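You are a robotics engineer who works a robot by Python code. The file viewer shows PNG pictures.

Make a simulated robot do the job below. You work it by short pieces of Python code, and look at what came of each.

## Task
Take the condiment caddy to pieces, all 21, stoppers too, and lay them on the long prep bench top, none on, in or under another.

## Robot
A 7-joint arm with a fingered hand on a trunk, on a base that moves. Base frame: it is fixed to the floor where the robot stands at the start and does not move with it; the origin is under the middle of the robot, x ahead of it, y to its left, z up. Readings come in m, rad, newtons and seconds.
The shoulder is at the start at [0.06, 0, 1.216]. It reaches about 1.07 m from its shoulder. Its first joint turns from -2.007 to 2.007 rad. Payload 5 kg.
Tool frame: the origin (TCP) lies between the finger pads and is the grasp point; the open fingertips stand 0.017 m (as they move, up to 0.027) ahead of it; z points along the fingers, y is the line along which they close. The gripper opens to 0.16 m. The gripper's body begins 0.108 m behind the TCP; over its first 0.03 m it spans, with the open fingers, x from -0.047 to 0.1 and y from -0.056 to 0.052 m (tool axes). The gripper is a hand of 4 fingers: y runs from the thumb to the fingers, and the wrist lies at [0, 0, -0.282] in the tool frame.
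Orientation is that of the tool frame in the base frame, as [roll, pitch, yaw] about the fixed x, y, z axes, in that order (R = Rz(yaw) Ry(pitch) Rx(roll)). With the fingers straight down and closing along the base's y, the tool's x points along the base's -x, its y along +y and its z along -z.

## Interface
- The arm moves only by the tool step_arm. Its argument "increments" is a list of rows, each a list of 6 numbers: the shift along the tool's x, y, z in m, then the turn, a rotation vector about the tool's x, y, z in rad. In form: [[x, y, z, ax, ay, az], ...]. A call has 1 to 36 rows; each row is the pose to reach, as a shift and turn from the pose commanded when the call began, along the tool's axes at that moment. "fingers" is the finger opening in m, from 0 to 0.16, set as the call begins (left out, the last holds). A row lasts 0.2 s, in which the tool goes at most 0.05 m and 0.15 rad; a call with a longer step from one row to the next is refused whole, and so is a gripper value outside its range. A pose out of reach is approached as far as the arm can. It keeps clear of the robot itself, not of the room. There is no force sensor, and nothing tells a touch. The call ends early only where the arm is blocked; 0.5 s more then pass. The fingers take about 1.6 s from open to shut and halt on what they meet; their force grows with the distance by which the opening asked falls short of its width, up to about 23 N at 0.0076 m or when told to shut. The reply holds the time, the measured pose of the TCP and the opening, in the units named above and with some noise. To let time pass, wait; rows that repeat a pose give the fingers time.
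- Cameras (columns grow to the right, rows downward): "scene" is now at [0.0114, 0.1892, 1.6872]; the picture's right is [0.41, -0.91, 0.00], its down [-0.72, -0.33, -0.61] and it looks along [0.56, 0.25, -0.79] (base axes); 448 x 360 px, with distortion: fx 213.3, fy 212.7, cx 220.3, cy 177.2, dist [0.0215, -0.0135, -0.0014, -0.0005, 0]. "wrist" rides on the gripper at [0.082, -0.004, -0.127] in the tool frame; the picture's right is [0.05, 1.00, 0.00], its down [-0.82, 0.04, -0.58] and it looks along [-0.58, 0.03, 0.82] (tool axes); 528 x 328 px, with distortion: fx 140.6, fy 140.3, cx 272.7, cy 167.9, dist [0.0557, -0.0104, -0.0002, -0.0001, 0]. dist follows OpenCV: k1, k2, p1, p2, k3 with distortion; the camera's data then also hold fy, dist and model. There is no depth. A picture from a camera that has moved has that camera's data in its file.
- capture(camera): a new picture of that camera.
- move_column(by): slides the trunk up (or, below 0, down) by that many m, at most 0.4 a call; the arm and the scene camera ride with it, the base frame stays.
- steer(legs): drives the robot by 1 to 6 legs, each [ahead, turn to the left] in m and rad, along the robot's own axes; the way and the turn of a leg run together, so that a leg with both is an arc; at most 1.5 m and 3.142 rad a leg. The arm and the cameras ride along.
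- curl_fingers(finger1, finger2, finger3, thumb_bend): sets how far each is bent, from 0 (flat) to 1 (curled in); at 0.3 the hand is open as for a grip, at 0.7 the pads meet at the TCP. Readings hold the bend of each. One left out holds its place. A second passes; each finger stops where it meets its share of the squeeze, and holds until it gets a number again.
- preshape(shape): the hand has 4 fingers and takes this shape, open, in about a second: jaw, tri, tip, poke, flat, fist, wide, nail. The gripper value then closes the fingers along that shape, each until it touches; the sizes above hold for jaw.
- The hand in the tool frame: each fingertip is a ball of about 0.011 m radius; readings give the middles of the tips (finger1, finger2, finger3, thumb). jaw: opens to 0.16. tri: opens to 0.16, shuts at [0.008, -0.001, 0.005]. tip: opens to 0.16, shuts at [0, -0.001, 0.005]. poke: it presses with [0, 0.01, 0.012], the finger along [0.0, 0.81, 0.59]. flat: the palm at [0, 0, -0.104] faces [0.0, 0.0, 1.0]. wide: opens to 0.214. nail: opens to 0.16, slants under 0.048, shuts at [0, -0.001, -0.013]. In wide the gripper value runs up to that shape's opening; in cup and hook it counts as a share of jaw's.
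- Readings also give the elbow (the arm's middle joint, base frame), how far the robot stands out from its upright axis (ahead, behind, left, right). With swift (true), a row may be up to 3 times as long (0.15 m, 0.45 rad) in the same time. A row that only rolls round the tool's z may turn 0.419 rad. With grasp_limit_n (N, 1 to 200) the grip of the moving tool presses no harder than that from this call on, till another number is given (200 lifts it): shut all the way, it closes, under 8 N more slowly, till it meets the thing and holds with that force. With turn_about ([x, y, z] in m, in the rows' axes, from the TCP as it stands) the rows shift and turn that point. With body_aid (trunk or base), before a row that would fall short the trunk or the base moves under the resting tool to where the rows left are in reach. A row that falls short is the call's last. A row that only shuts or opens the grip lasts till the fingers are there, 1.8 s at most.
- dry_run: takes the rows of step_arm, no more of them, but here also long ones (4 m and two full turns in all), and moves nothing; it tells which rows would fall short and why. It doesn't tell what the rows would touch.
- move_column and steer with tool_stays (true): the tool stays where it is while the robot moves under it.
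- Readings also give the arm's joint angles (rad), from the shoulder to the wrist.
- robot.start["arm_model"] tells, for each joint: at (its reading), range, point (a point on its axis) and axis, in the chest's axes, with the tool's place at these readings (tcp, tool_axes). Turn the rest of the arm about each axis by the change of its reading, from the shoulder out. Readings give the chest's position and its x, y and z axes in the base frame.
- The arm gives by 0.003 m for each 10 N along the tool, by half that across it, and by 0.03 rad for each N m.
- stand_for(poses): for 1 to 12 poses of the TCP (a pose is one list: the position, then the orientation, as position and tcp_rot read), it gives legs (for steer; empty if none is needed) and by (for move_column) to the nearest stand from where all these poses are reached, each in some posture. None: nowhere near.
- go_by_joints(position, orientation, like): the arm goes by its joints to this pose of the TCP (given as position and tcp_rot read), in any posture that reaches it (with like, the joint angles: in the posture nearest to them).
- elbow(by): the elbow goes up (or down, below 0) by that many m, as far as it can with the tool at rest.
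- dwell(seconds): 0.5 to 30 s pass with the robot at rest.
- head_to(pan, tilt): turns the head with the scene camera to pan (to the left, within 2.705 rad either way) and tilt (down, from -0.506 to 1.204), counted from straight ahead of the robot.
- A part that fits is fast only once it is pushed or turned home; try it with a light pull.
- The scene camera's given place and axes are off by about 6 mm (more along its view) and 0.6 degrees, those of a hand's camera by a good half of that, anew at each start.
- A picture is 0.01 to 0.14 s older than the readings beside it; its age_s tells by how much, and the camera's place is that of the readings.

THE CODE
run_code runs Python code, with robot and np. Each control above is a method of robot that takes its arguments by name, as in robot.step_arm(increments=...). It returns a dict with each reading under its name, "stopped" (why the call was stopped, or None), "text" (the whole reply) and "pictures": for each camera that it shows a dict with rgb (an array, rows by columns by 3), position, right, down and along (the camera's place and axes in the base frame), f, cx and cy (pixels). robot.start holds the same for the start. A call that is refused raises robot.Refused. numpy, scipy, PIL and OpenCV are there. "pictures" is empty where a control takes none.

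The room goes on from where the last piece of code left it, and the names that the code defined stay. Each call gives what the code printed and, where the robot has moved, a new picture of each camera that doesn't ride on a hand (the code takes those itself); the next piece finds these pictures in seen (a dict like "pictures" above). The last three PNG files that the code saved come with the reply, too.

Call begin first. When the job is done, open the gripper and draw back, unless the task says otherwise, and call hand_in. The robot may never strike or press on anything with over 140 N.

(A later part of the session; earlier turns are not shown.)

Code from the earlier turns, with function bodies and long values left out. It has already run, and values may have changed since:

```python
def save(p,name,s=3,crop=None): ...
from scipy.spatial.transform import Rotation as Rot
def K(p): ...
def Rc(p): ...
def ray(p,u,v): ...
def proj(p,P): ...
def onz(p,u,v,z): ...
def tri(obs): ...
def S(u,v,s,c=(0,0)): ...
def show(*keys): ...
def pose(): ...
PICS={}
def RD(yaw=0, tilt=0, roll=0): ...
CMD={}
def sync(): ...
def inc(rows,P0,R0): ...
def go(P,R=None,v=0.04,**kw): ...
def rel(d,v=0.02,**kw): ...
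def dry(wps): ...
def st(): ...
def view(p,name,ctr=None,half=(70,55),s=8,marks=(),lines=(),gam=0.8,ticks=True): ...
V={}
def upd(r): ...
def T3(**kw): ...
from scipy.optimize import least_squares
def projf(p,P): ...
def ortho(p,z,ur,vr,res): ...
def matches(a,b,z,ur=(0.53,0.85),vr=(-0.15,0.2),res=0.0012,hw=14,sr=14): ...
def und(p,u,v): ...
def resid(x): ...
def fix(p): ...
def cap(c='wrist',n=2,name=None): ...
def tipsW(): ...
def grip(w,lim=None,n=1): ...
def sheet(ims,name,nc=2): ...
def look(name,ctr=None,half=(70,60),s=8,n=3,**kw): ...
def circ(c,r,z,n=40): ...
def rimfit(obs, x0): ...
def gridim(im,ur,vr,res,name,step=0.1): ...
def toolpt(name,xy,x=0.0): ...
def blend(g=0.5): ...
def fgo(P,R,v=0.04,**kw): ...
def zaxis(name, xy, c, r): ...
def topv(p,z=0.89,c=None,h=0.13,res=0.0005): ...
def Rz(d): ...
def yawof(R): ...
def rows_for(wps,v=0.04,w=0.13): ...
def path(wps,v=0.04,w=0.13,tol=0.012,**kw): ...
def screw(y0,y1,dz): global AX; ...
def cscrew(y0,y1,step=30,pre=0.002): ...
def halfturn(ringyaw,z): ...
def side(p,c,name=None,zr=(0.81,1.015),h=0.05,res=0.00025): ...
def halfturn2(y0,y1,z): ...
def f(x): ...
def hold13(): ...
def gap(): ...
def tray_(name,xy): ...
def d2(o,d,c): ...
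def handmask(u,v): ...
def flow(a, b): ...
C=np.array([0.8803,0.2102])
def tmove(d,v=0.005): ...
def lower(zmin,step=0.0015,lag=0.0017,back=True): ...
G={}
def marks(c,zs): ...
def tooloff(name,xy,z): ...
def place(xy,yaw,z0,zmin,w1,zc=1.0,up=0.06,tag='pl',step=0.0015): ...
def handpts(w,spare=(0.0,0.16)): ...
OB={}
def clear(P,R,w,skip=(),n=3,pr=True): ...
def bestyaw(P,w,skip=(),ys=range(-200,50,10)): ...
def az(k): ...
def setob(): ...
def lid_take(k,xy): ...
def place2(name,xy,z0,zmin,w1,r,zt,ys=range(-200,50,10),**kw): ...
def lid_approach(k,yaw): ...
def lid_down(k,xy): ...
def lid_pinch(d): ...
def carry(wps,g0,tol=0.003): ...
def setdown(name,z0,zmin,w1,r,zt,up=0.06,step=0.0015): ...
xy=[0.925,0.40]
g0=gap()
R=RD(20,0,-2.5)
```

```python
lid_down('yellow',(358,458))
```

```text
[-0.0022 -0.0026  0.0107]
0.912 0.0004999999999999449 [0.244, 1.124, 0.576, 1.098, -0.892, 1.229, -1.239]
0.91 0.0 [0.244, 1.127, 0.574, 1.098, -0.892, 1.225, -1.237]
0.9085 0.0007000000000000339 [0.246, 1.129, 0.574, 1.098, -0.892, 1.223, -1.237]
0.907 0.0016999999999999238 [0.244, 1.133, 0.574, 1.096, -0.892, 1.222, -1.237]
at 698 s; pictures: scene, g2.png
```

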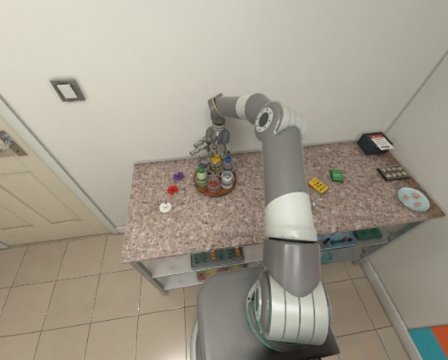

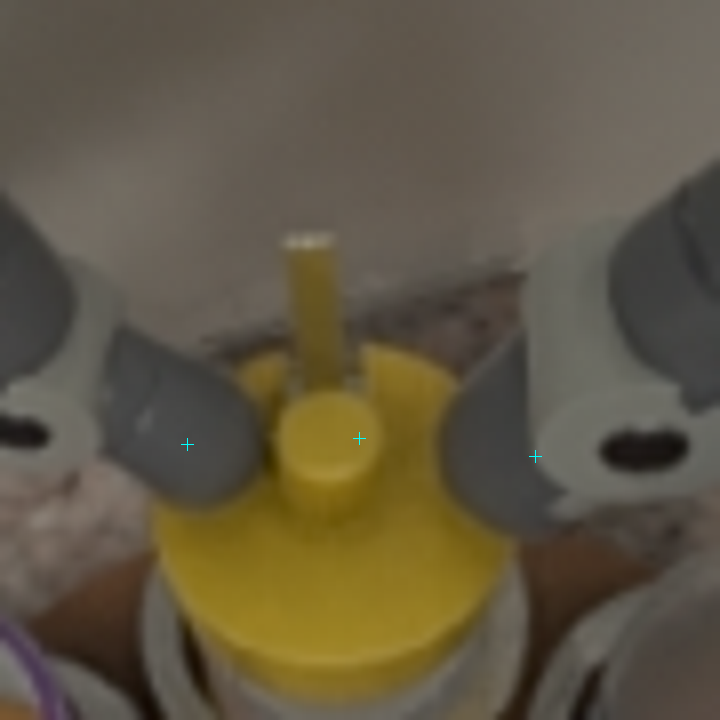

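```python
ws=[p for p in PICS.values() if p['cam']=='wrist']
TCP_=np.mean([p['tool'][1].T@(p['position']-p['tool'][0]) for p in ws],0); TCR=Rot.from_matrix([p['tool'][1].T@Rc(p) for p in ws]).mean().as_matrix(); print(TCP_,len(ws))
def toolcam(p):
    q=dict(p); q['position']=TCP_; q['right'],q['down'],q['along']=TCR.T; return q
def tooloff(name,xy,z):
    p,u,v=V[name](*xy); o,d=ray(toolcam(p),u,v); P,R=CMD['P'],CMD['R']; O=P+R@o; D=R@d; X=O+D*(z-O[2])/D[2]; return R.T@(X-P),X
print(tooloff('g2',(330,435),0.9055))
lid_pinch([0.0,0.0032,0])
```

```text
[ 0.0807 -0.0032 -0.1251] 25
(array([0.0003, 0.0026, 0.0016]), array([0.952 , 0.1932, 0.9055]))
t 700.2 P [0.9529 0.1921 0.9093] err [ 0.0004 -0.0016  0.0017] rerr [ 0.0013  0.0017 -0.0001] w 0.0176 tip bend [0.07, 0.66, 0.08, 0.65] q [0.236, 1.134, 0.571, 1.086, -0.892, 1.23, -1.239]
0.0196
[0.0179 0.0179 0.0179 0.0179]
at 716 s; pictures: scene, tmp.png, sh.png
```

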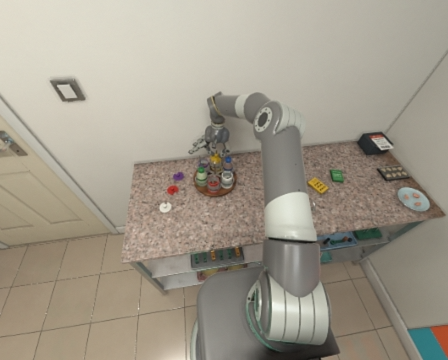

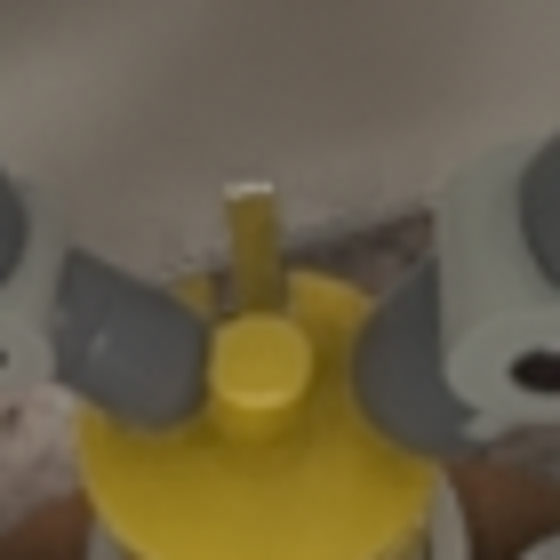

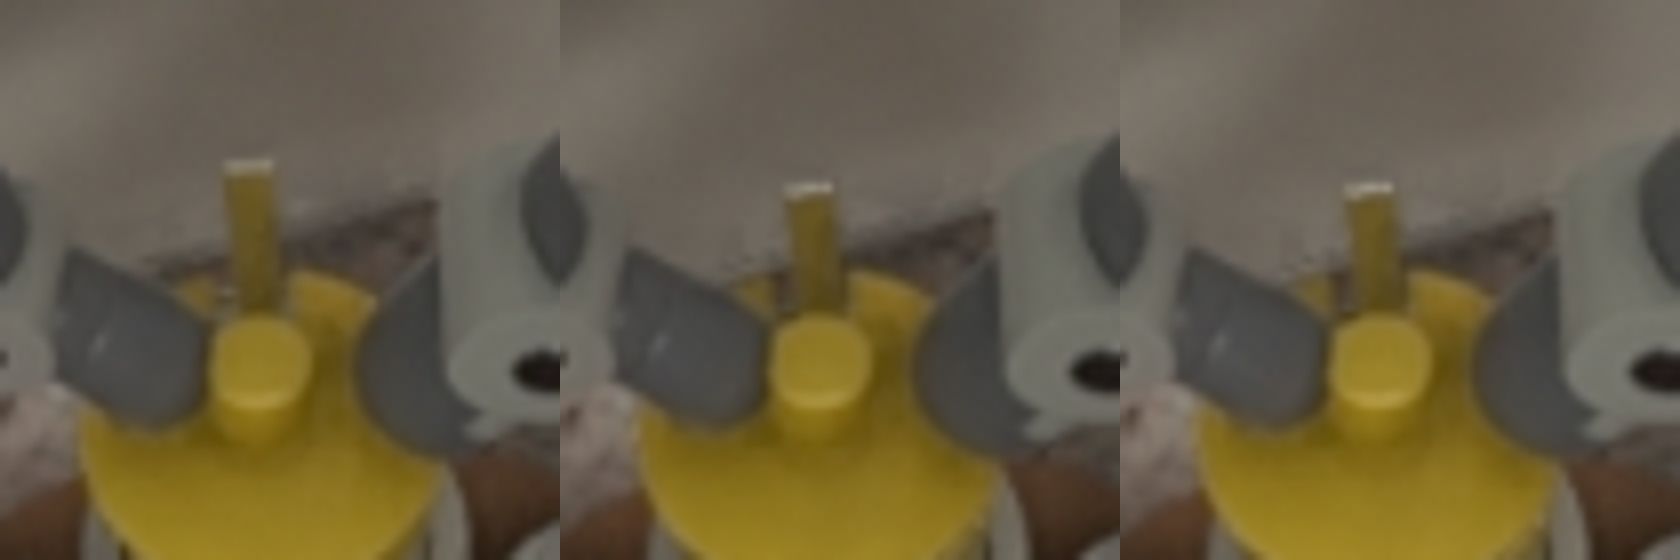

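```python
rel([0,0,0.045],0.006); g0=gap(); print(g0); OB.pop('yellowknob')
xy=[0.91,-0.01]
y=bestyaw([*xy,0.822],0.035); clear([*xy,0.822],RD(y),0.035)
for yy in (-20,-40,-60,-90): print(yy,end='');clear([*xy,0.822],RD(yy),0.035)
```

```text
0.017900000000000006
yaw (0.03, -90, -150)
clear [(0.0345, 'wall', 1), (0.0506, 'rack', 4), (0.0589, 'blue', 4)]
-20clear [(-0.0135, 'rack', 1), (-0.0054, 'tray', 1), (-0.003, 'blue', 1)]
-40clear [(0.019, 'tray', 1), (0.0197, 'wall', 3), (0.0205, 'rack', 1)]
-60clear [(-0.0003, 'wall', 3), (0.0504, 'bluecap', 6), (0.0551, 'tray', 1)]
-90clear [(-0.002, 'wall', 1), (0.0356, 'bluecap', 6), (0.0398, 'bluenoz', 6)]
at 717 s; pictures: scene
```

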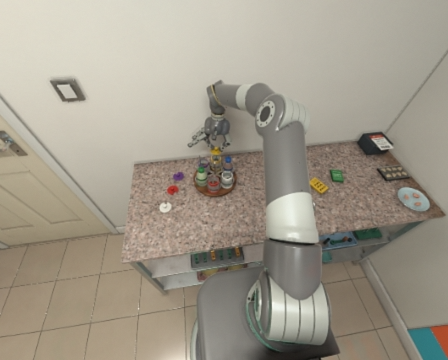

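```python
xy=[0.905,-0.055]; R=RD(-25,0,-2.5); assert clear([*xy,0.822],R,0.035)>0.02
carry([([*CMD['P'][:2],0.98],None),([*xy,0.975],R),([*xy,0.85],R)],g0)
setdown('yellowlid',0.834,0.817,0.034,0.027,0.828)
```

```text
clear [(0.0326, 'rack', 1), (0.0326, 'tray', 1), (0.0401, 'blue', 1)]
Traceback (most recent call last):
  File "code75", line 3, in <module>
    carry([([*CMD['P'][:2],0.98],None),([*xy,0.975],R),([*xy,0.85],R)],g0)
    ~~~~~^^^^^^^^^^^^^^^^^^^^^^^^^^^^^^^^^^^^^^^^^^^^^^^^^^^^^^^^^^^^^^^^^
  File "code69", line 6, in carry
    if abs(gap()-g0)>tol: raise RuntimeError('grip changed %.4f'%gap())
                          ^^^^^^^^^^^^^^^^^^^^^^^^^^^^^^^^^^^^^^^^^^^^^
RuntimeError: grip changed 0.0071
at 720 s; pictures: scene
```

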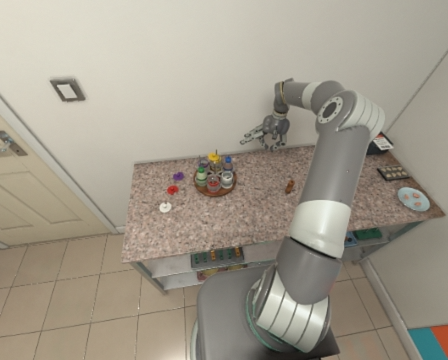

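```python
print(CMD['P']); grip(0.12)
fgo([0.84,0.15,1.03],RD(10)); look('m1',[C[0]+0.02,C[1],0.89],(85,70),7)
fgo([0.86,0.27,1.03],RD(-50)); look('m2',[C[0]+0.02,C[1],0.89],(85,70),7)
```

```text
[ 0.905 -0.055  0.975]
at 727 s; pictures: scene, m1.png, m2.png
```

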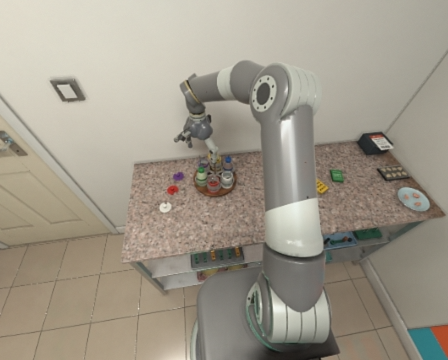

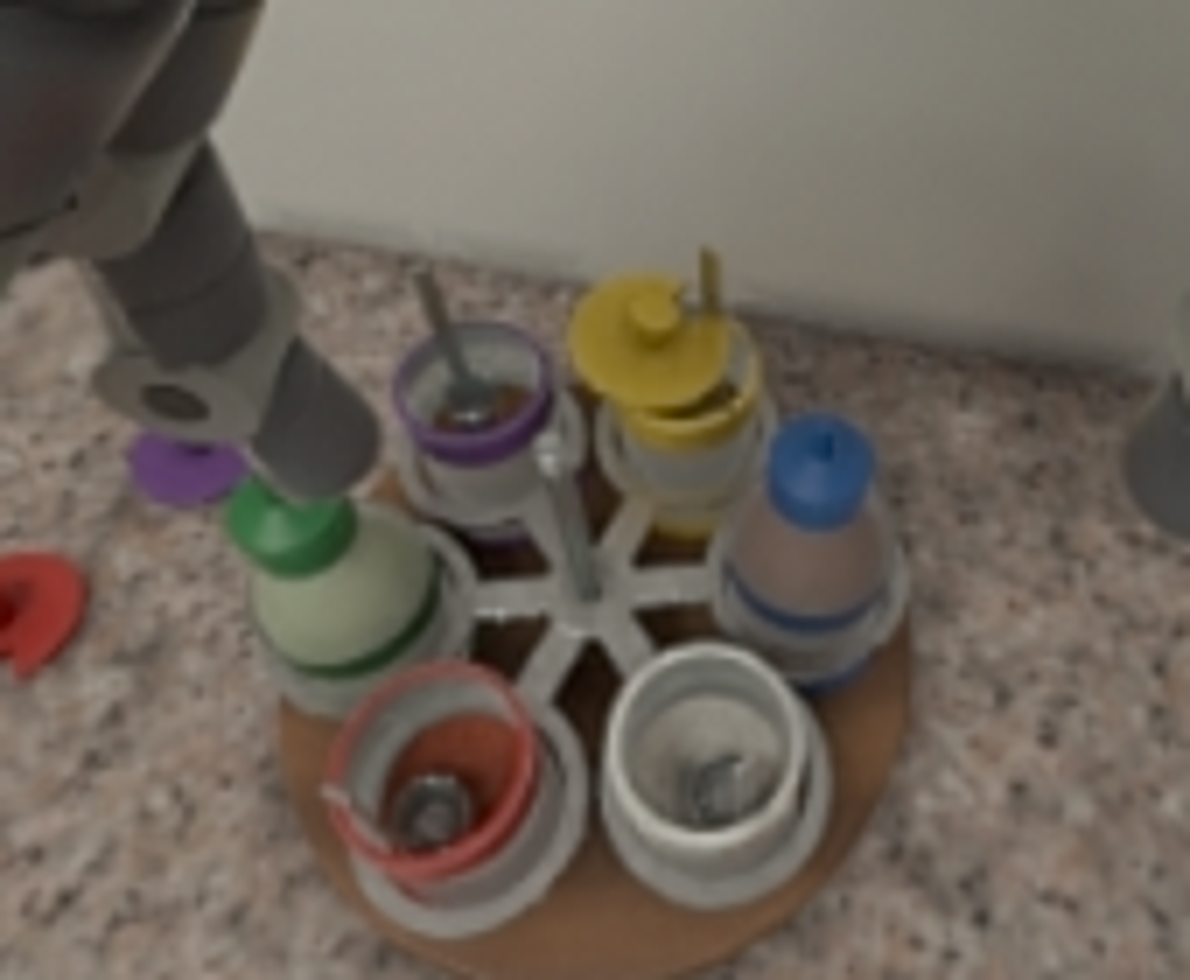

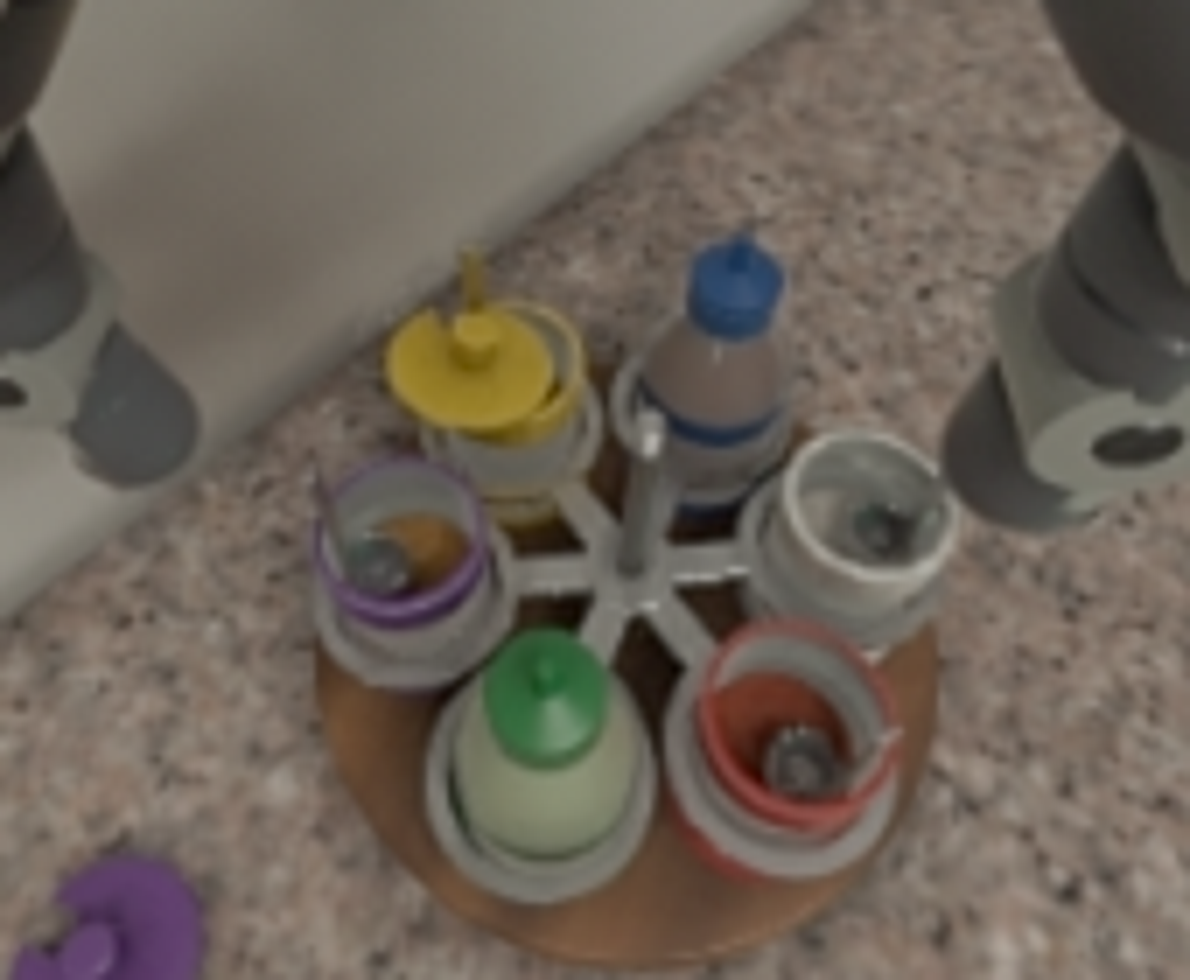

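```python
kn,e=T3(m1=(655,309),m2=(476,333));print(kn,e)
def discfit(pts,x0,r=0.027):
    rays=[ray(*V[k](*xy)) for k in pts for xy in pts[k]]
    def f(x):
        n=np.array([x[3],x[4],1.]);n/=np.linalg.norm(n)
        return [np.linalg.norm(o+d*((x[:3]-o)@n)/(d@n)-x[:3])-r for o,d in rays]
    s=least_squares(f,x0,x_scale=[.001]*3+[.05]*2); return s.x,np.abs(s.fun).max()
print(discfit({'m1':[(571,335),(590,292),(635,272),(727,352),(705,390),(660,405),(600,380)],'m2':[(387,365),(410,322),(480,305),(530,325),(551,368),(530,410),(475,425),(415,410)]},[kn[0],kn[1],0.893,0,0]))
print('spoon',T3(m1=(707,250),m2=(470,252)))
```

```text
[0.9566 0.203  0.909 ] [0.0006 0.0006]
(array([ 0.9579,  0.2054,  0.8941, -0.021 , -0.159 ]), np.float64(0.0018834152378531428))
spoon (array([0.972 , 0.1889, 0.9242]), array([0.0004, 0.0004]))
at 727 s; pictures: none, as the robot has not moved
```

```python
R=RD(-18,0,-8); nz=-R[:,2]; print(nz)
Pk=kn+np.array([0.002,0,0.001])
clear(Pk,R,0.02,skip=('yellow',))
fgo(Pk+0.09*nz,R,fingers=0.022); fgo(Pk+0.03*nz,R,0.02); fgo(Pk+0.012*nz,R,0.008); st()
look('g2',(270,170),(45,45),8,marks=[CMD['P']+CMD['R']@np.array([0,-0.0005,0.013])])
```

```text
[-0.043  -0.1324  0.9903]
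clear [(0.0021, 'yellowsp', 4), (0.0083, 'wall', 3), (0.0174, 'bluecap', 4)]
t 730.4 P [0.9591 0.1998 0.9219] err [ 0.0005 -0.0008 -0.    ] rerr [ 0.0028 -0.0017 -0.0029] w 0.0224 tip bend [0.02, 0.65, 0.02, 0.65] q [0.293, 1.126, 0.634, 1.108, -0.846, 1.187, -1.297]
at 731 s; pictures: scene, g2.png
```

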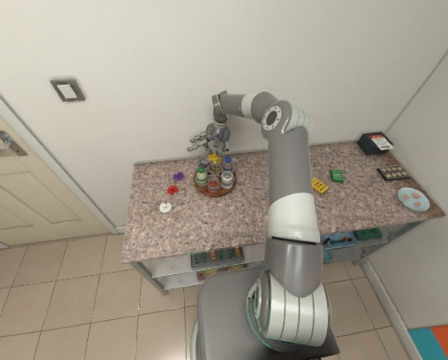

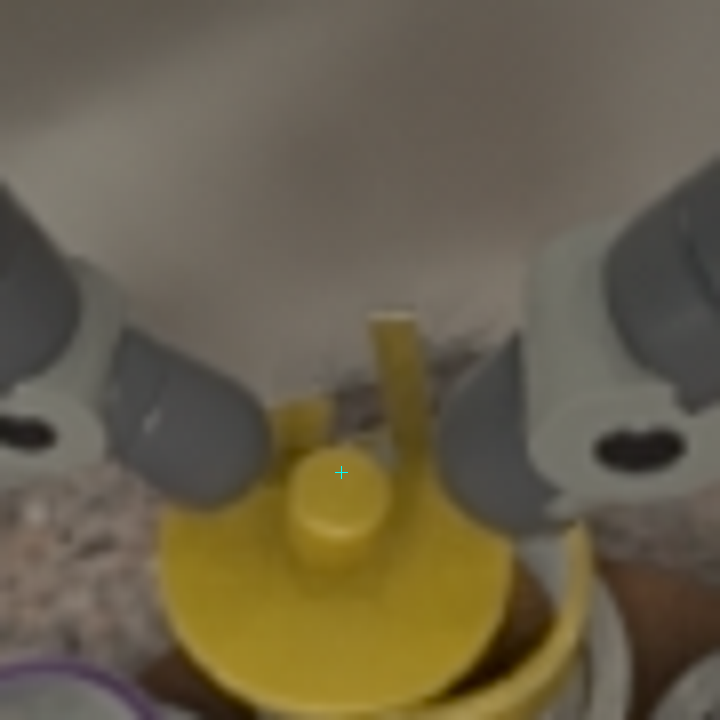

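```python
tmove([0.0025,0.0018,0]); tmove([0,0,0.007],0.004)
ims=[]
for i in range(3):
    tmove([0,0,0.002]); st()
    ims.append(look('g2',(270,170),(35,35),8,n=2,marks=[pose()[0]+pose()[1]@np.array([0,-0.0005,0.002])]))
sheet(ims,'sh',3)
```

```text
t 732.7 P [0.9562 0.2044 0.9129] err [-0.001   0.0001 -0.0003] rerr [ 0.0028 -0.0017 -0.0029] w 0.0224 tip bend [0.02, 0.65, 0.02, 0.65] q [0.29, 1.134, 0.63, 1.115, -0.845, 1.166, -1.283]
t 733.6 P [0.9556 0.2044 0.9126] err [-0.0016 -0.0001  0.0013] rerr [ 0.0028 -0.0037 -0.0032] w 0.0226 tip bend [0.02, 0.65, 0.02, 0.65] q [0.29, 1.134, 0.63, 1.121, -0.845, 1.161, -1.279]
t 734.9 P [0.9562 0.2043 0.9154] err [-0.0011 -0.0005  0.0061] rerr [-0.0002 -0.0051 -0.0003] w 0.022 tip bend [0.02, 0.65, 0.02, 0.64] q [0.288, 1.136, 0.63, 1.117, -0.843, 1.162, -1.281]
at 735 s; pictures: scene, g2.png, sh.png
```

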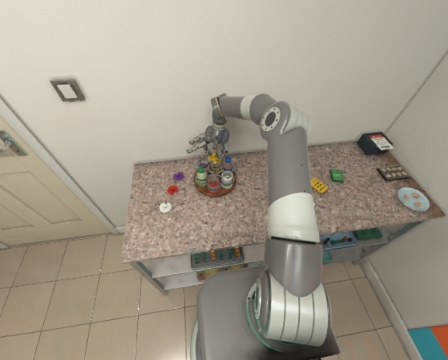

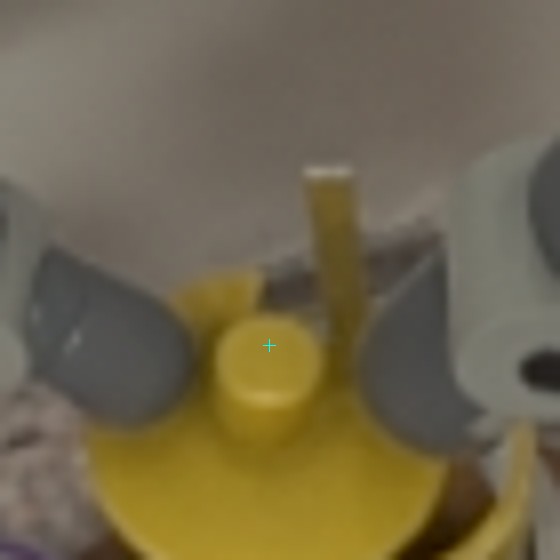

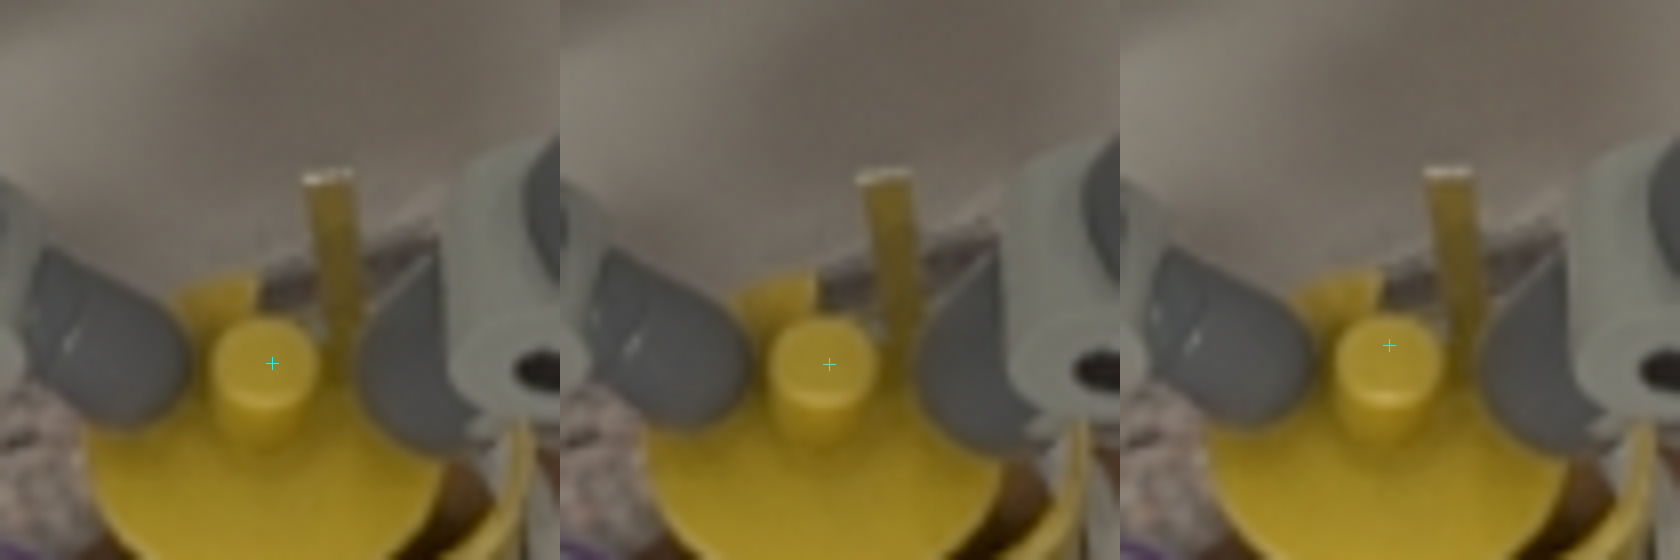

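```python
tmove([0,0,-0.0035]); grip(0.0,10); st(); print(gap())
a=look('tmp',(270,170),(35,35),8,n=2)
tmove([0,0,-0.008],0.002); st()
b=look('tmp',(270,170),(35,35),8,n=2)
upd(robot.dwell(seconds=4)); st()
c=look('tmp',(270,170),(35,35),8,n=2); sheet([a,b,c],'sh',3)
```

```text
t 736.5 P [0.9564 0.2041 0.9145] err [-0.0008 -0.0002  0.0017] rerr [ 0.0018 -0.0007 -0.0028] w 0.0092 tip bend [0.03, 0.66, 0.02, 0.68] q [0.288, 1.134, 0.628, 1.115, -0.843, 1.168, -1.283]
0.0133
t 738.4 P [0.957  0.2033 0.9217] err [0.0002 0.     0.001 ] rerr [-0.0022 -0.002   0.0062] w 0.0118 tip bend [0.15, 0.68, 0.25, 0.67] q [0.295, 1.122, 0.632, 1.121, -0.836, 1.175, -1.285]
t 742.9 P [0.9569 0.2034 0.9215] err [0.0001 0.0002 0.0008] rerr [-0.0022 -0.002   0.0062] w 0.0118 tip bend [0.15, 0.68, 0.28, 0.67] q [0.293, 1.122, 0.632, 1.121, -0.836, 1.175, -1.285]
at 743 s; pictures: scene, tmp.png, sh.png
```

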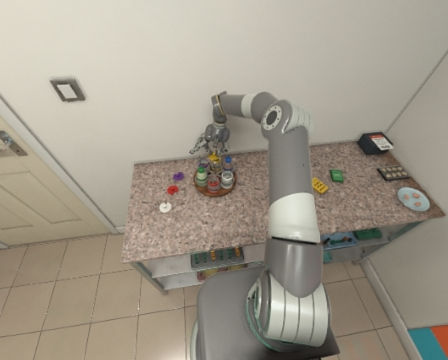

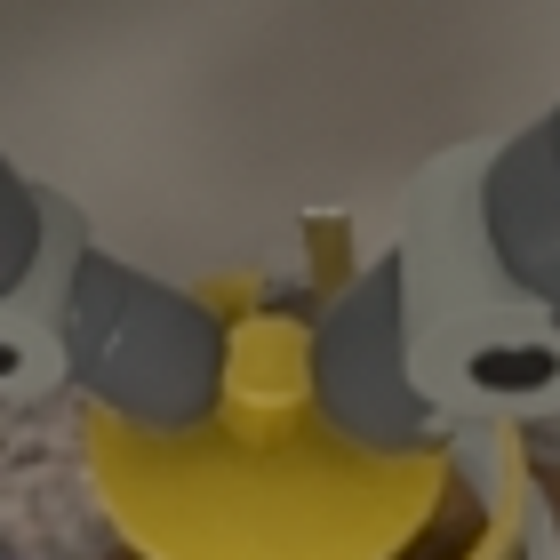

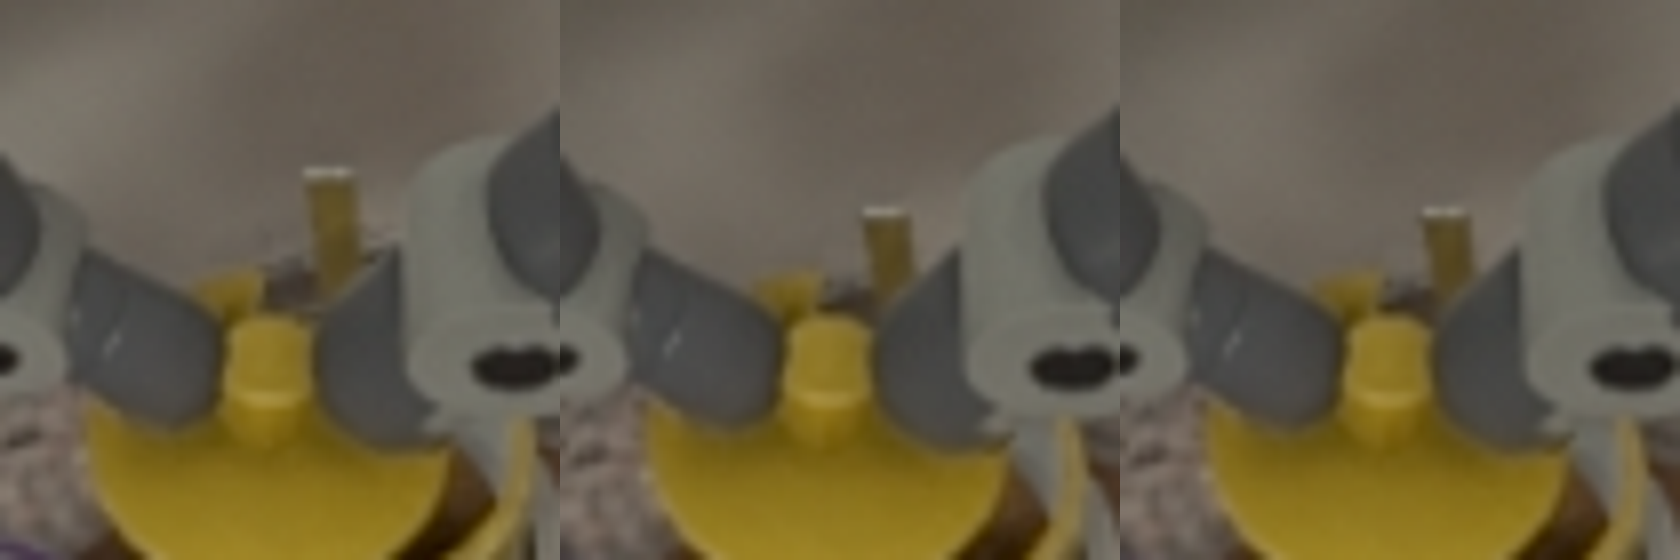

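```python
def wid(): return gap()
rel([0,0,0.052],0.005); g0=gap(); print(g0); look('g1',(270,160),(45,55),6,n=1)
xy=[0.905,-0.06]; R=RD(-25,0,0)
def carry(wps,g0,tol=0.003,v=0.015):
    for wp in wps:
        path([wp],v); print('%.4f'%gap(),end=' ')
        if abs(gap()-g0)>tol: raise RuntimeError('grip changed %.4f'%gap())
    blend()
carry([([0.945,0.05,0.975],R),([*xy,0.93],R),([*xy,0.85],R)],g0)
setdown('yellowlid',0.834,0.817,0.034,0.027,0.828)
```

```text
0.011500000000000003
0.0115 0.0115 0.0115 touch [(0.832, -0.4), (0.8305, -0.9), (0.829, -0.6), (0.8275, -0.4), (0.826, -0.2), (0.8245, 0.7), (0.823, 2.3)] contact z 0.8261404958342479
at 767 s; pictures: scene, g1.png, tmp.png, pl.png
```

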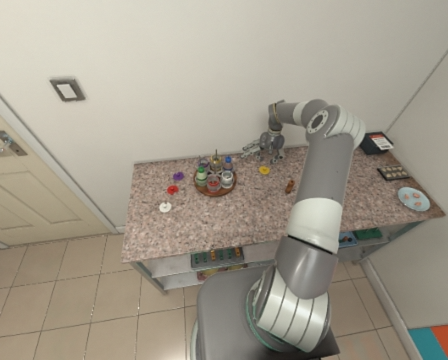

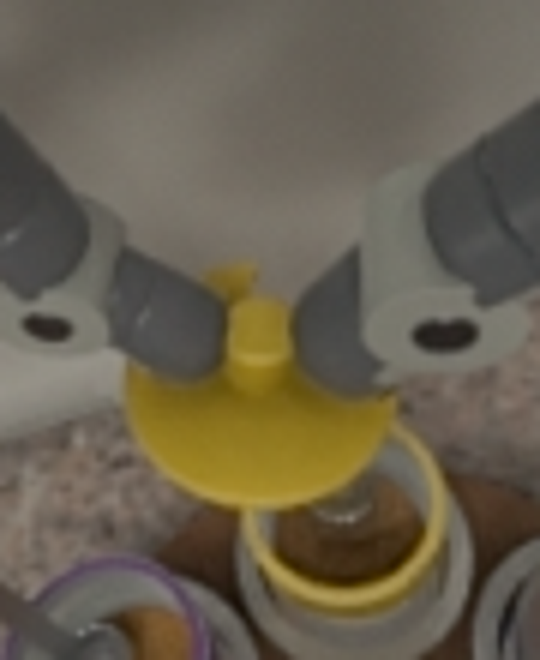

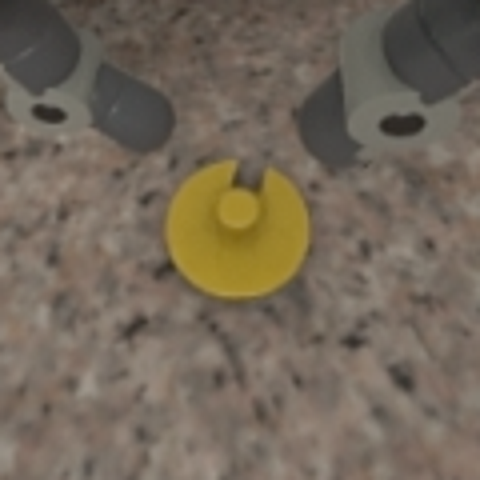

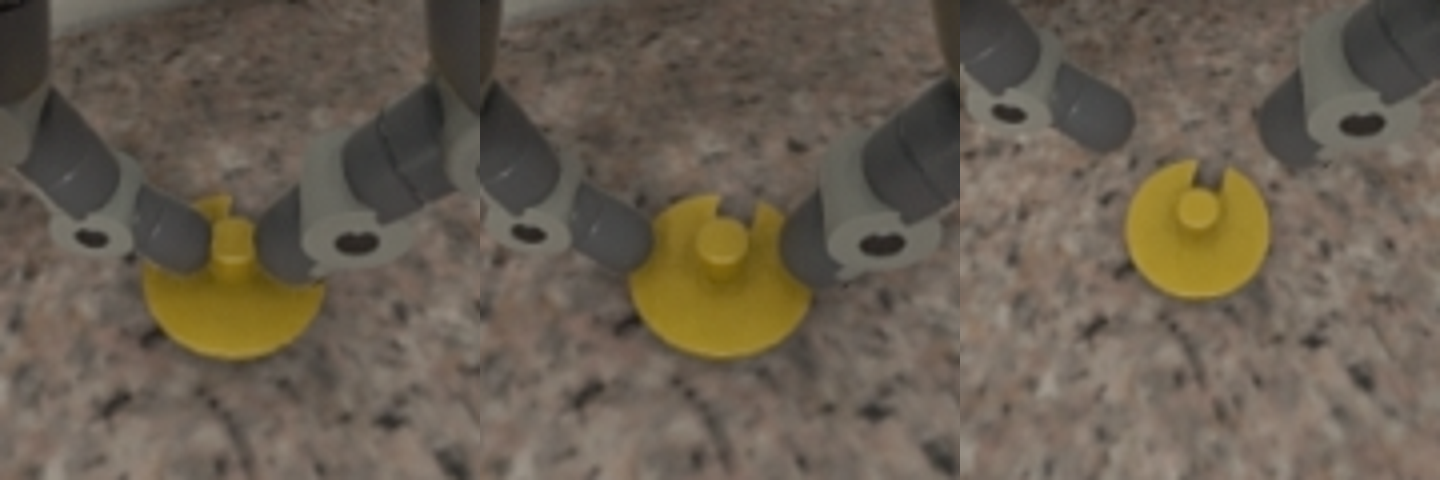

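```python
rel([0,0,0.13],0.03); grip(0.13)
fgo([0.83,0.16,1.0],RD(25,8)); look('m1',[C[0],C[1],0.89],(85,70),7)
fgo([0.83,0.27,1.0],RD(-45,8)); look('m2',[C[0],C[1],0.89],(85,70),7)
```

```text
at 775 s; pictures: scene, m1.png, m2.png
```

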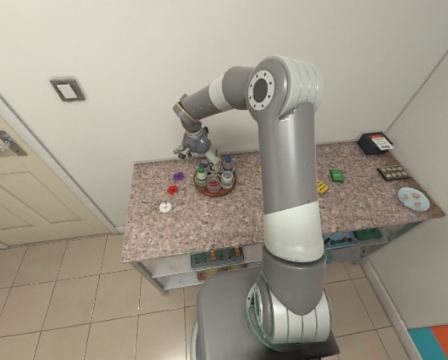

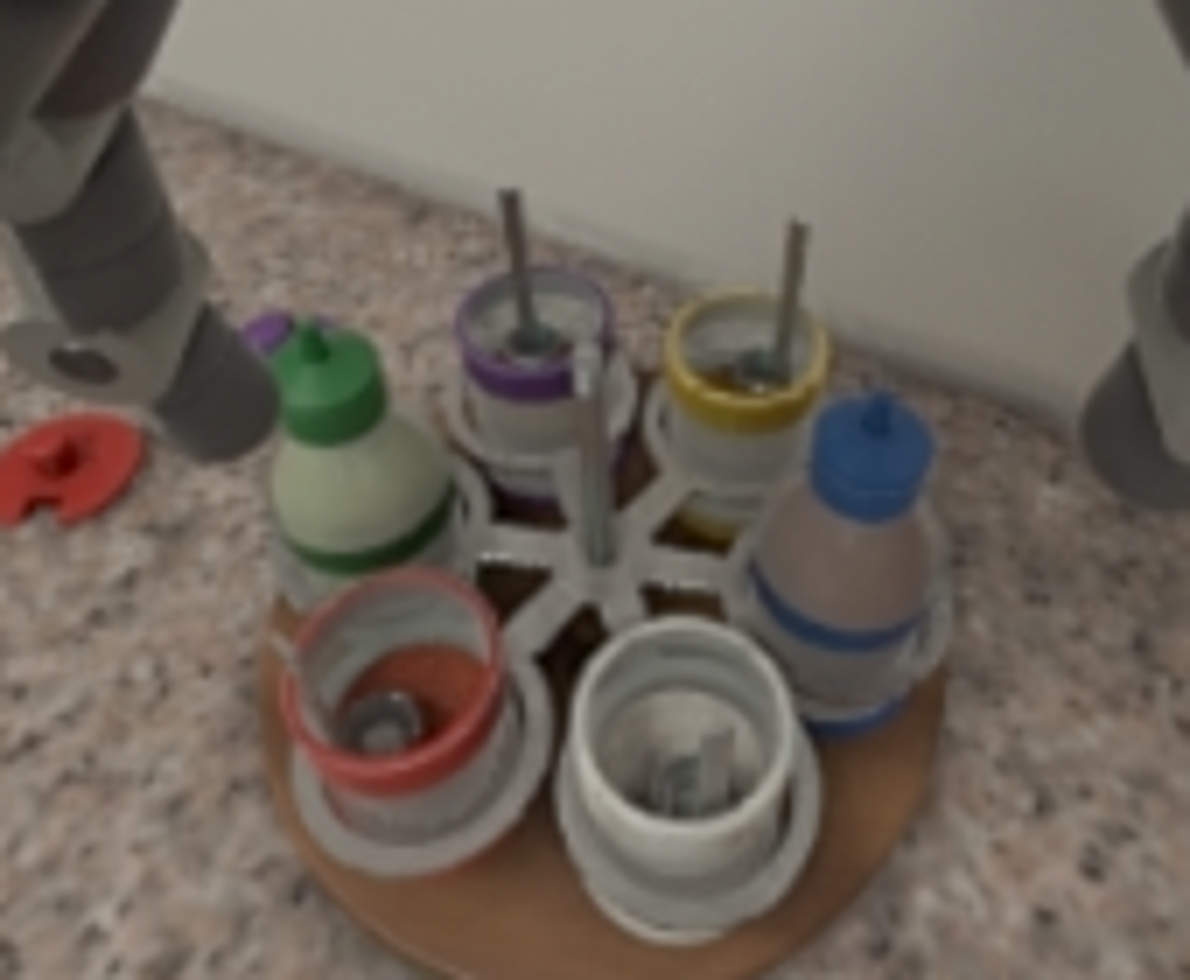

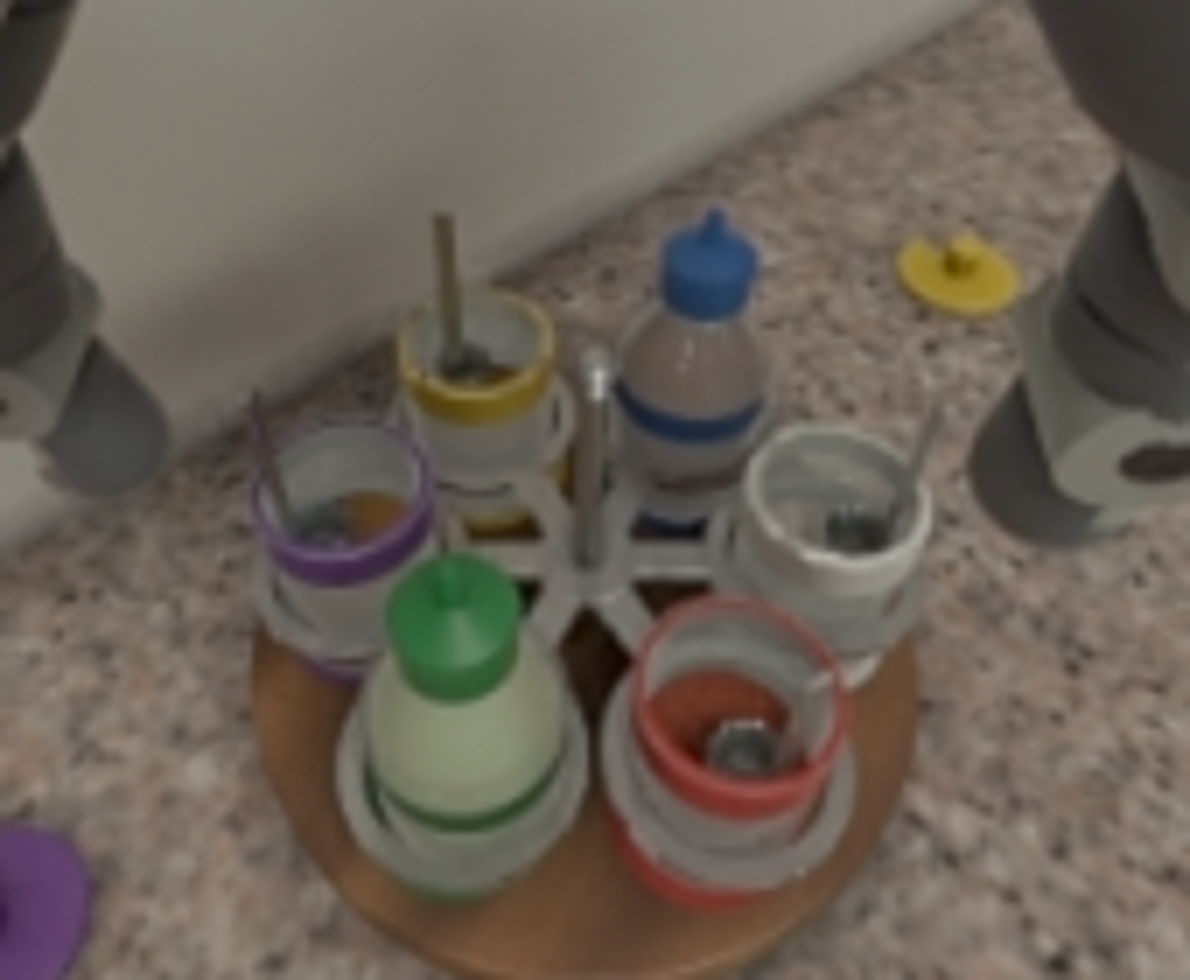

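```python
SP={}
for k,a,b in [('red',(282,642),(820,682)),('white',(716,738),(937,402)),('yellow',(799,222),(443,215)),('purple',(509,191),(254,392))]:
    SP[k],e=T3(m1=a,m2=b); print(k,SP[k],e,np.degrees(np.arctan2(*(SP[k][:2]-G['rod'][:2])[::-1])),np.linalg.norm(SP[k][:2]-G['rod'][:2]))
for k,a,b in [('red',(380,728),(745,752)),('white',(690,785),(855,532)),('yellow',(762,368),(465,368)),('purple',(533,340),(320,530))]: print('bowl',k,T3(m1=a,m2=b))
for k in SP: OB[k+'sp']=(SP[k][:2],0.004,0.925); OB[k]=(OB[k][0],0.026,0.889)
for k in SP:
    for y in (az(k)-90,az(k)+90,az(k)-270):
        if -240<y<65: print(k,y,end=' ');clear([*SP[k][:2],0.920],RD(y),0.02,skip=(k+'sp',))
```

```text
red [0.7938 0.2298 0.925 ] [0.0013 0.0013] 166.47527802300377 0.08886765084991517
white [0.8197 0.1432 0.9241] [0.0008 0.0008] -132.62360821309576 0.08938594383475224
yellow [0.9712 0.1885 0.9246] [0.0005 0.0005] -12.701686286450299 0.09329993693791104
purple [0.9424 0.2737 0.9253] [0.0005 0.0005] 46.117658219404575 0.08979541091854355
bowl red (array([0.8041, 0.227 , 0.867 ]), array([0.0003, 0.0003]))
bowl white (array([0.8259, 0.1516, 0.87  ]), array([0.0012, 0.0012]))
bowl yellow (array([0.9619, 0.192 , 0.8657]), array([0.0014, 0.0014]))
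bowl purple (array([0.9374, 0.2687, 0.8649]), array([0.0013, 0.0013]))
red -105.45477518203154 clear [(0.0038, 'bluecap', 3), (0.0099, 'rod', 1), (0.0114, 'bluenoz', 3)]
white -223.285921568426 clear [(0.015, 'white', 4), (0.0258, 'rod', 4), (0.0348, 'bluecap', 4)]
white -43.285921568426005 clear [(0.0079, 'greencap', 1), (0.012, 'rod', 1), (0.0135, 'white', 2)]
yellow -103.48797172117914 clear [(-0.0667, 'wall', 1), (0.015, 'yellow', 4), (0.0283, 'rod', 4)]
purple -43.598999264468816 clear [(-0.0174, 'wall', 3), (0.015, 'purple', 4), (0.0246, 'rod', 4)]
purple -223.59899926446883 clear [(0.0063, 'bluecap', 1), (0.0127, 'rod', 3), (0.0135, 'purple', 2)]
at 775 s; pictures: none, as the robot has not moved
```

```python
def sp_approach(k,yaw):
    g=SP[k]; R=RD(yaw)
    fgo([*CMD['P'][:2],max(1.0,CMD['P'][2])],CMD['R'],0.03)
    fgo([g[0],g[1],1.0],R,fingers=0.02); fgo([g[0],g[1],0.945],R,0.02)
    a=look('g1',(270,165),(35,45),8,marks=[CMD['P']+CMD['R']@np.array([0,-0.0005,CMD['P'][2]-0.9245])])
    fgo([g[0],g[1],0.921],R,0.01); st()
    b=look('g2',(270,165),(35,45),8,marks=[CMD['P']+CMD['R']@np.array([0,-0.0005,CMD['P'][2]-0.9245])]); sheet([a,b],'sh')
sp_approach('white',-222)
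```

```text
t 783.9 P [0.8207 0.1418 0.9205] err [ 0.0005 -0.0007 -0.0002] rerr [ 0.0004 -0.0014 -0.0014] w 0.0201 tip bend [0.01, 0.65, 0.02, 0.65] q [-0.016, 0.745, -0.03, 1.684, -0.183, 0.829, 2.059]
at 784 s; pictures: scene, g1.png, g2.png, sh.png
```

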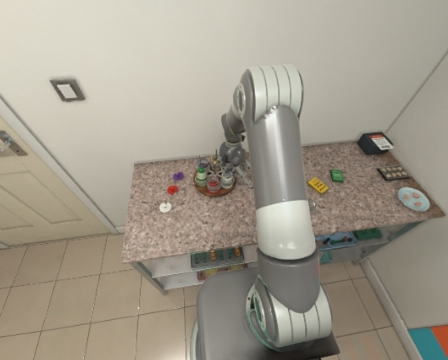

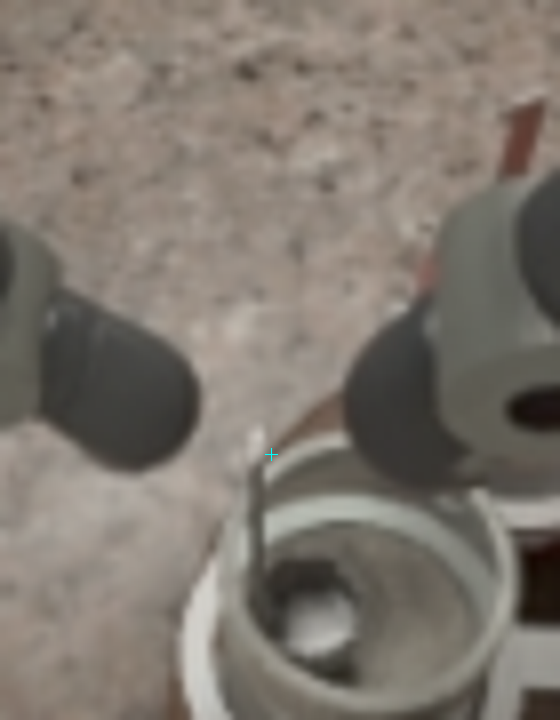

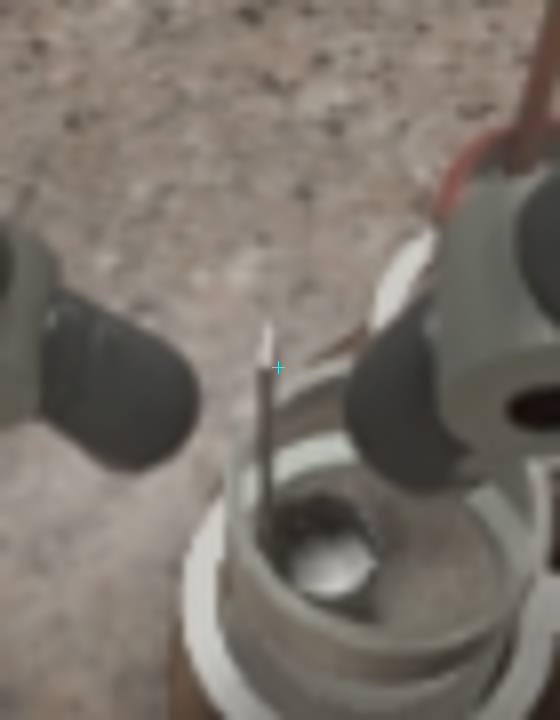

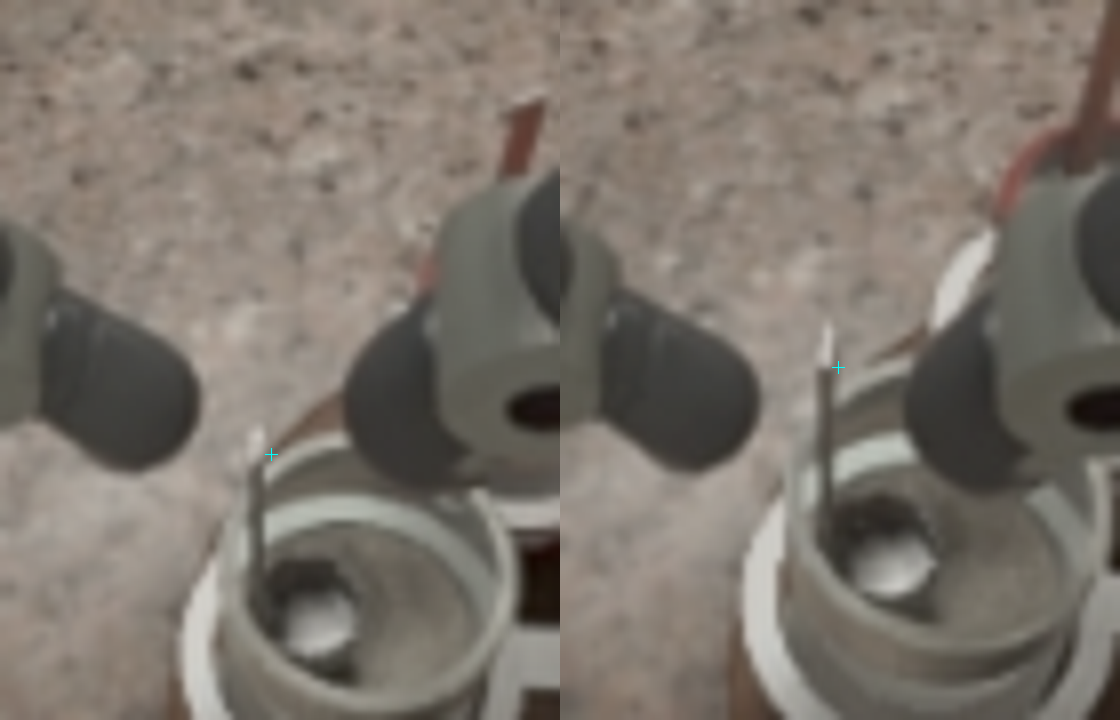

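```python
def sp_take(xy1,xy2,dz=0.0):
    o1,_=tooloff('g2',xy2,0.9245)
    p,u,v=V['g1'](*xy1); o,d=ray(toolcam(p),u,v); X=o+d*((0.945-0.9245)-o[2])/d[2]
    print(o1,X); d=(o1+X)/2
    tmove([d[0],d[1]+0.0007,dz]); grip(0.0,10); st()
    a=look('tmp',(270,155),(35,45),8,n=2)
    rel([0,0,0.01],0.003); b=look('tmp',(270,155),(35,45),8,n=2)
    rel([0,0,0.05],0.008); st()
    c=look('g3',(270,155),(35,45),8,n=2); sheet([a,b,c],'sh',3)
sp_take((257,444),(267,345))
```

```text
[-0.0042  0.0005 -0.0037] [-0.0031  0.002   0.0205]
t 786.1 P [0.8168 0.1419 0.9197] err [ 0.0006 -0.0016 -0.0011] rerr [ 0.0004  0.0006 -0.0014] w 0.0 tip bend [0.03, 0.71, 0.05, 0.7] q [-0.017, 0.738, -0.03, 1.698, -0.18, 0.819, 2.063]
t 790.3 P [0.815  0.1434 0.9814] err [-0.0012 -0.0002  0.0006] rerr [ 0.0004  0.0006 -0.0014] w 0.0 tip bend [0.27, 0.71, 0.24, 0.7] q [-0.031, 0.634, -0.047, 1.698, -0.209, 0.944, 2.023]
at 791 s; pictures: scene, tmp.png, g3.png, sh.png
```

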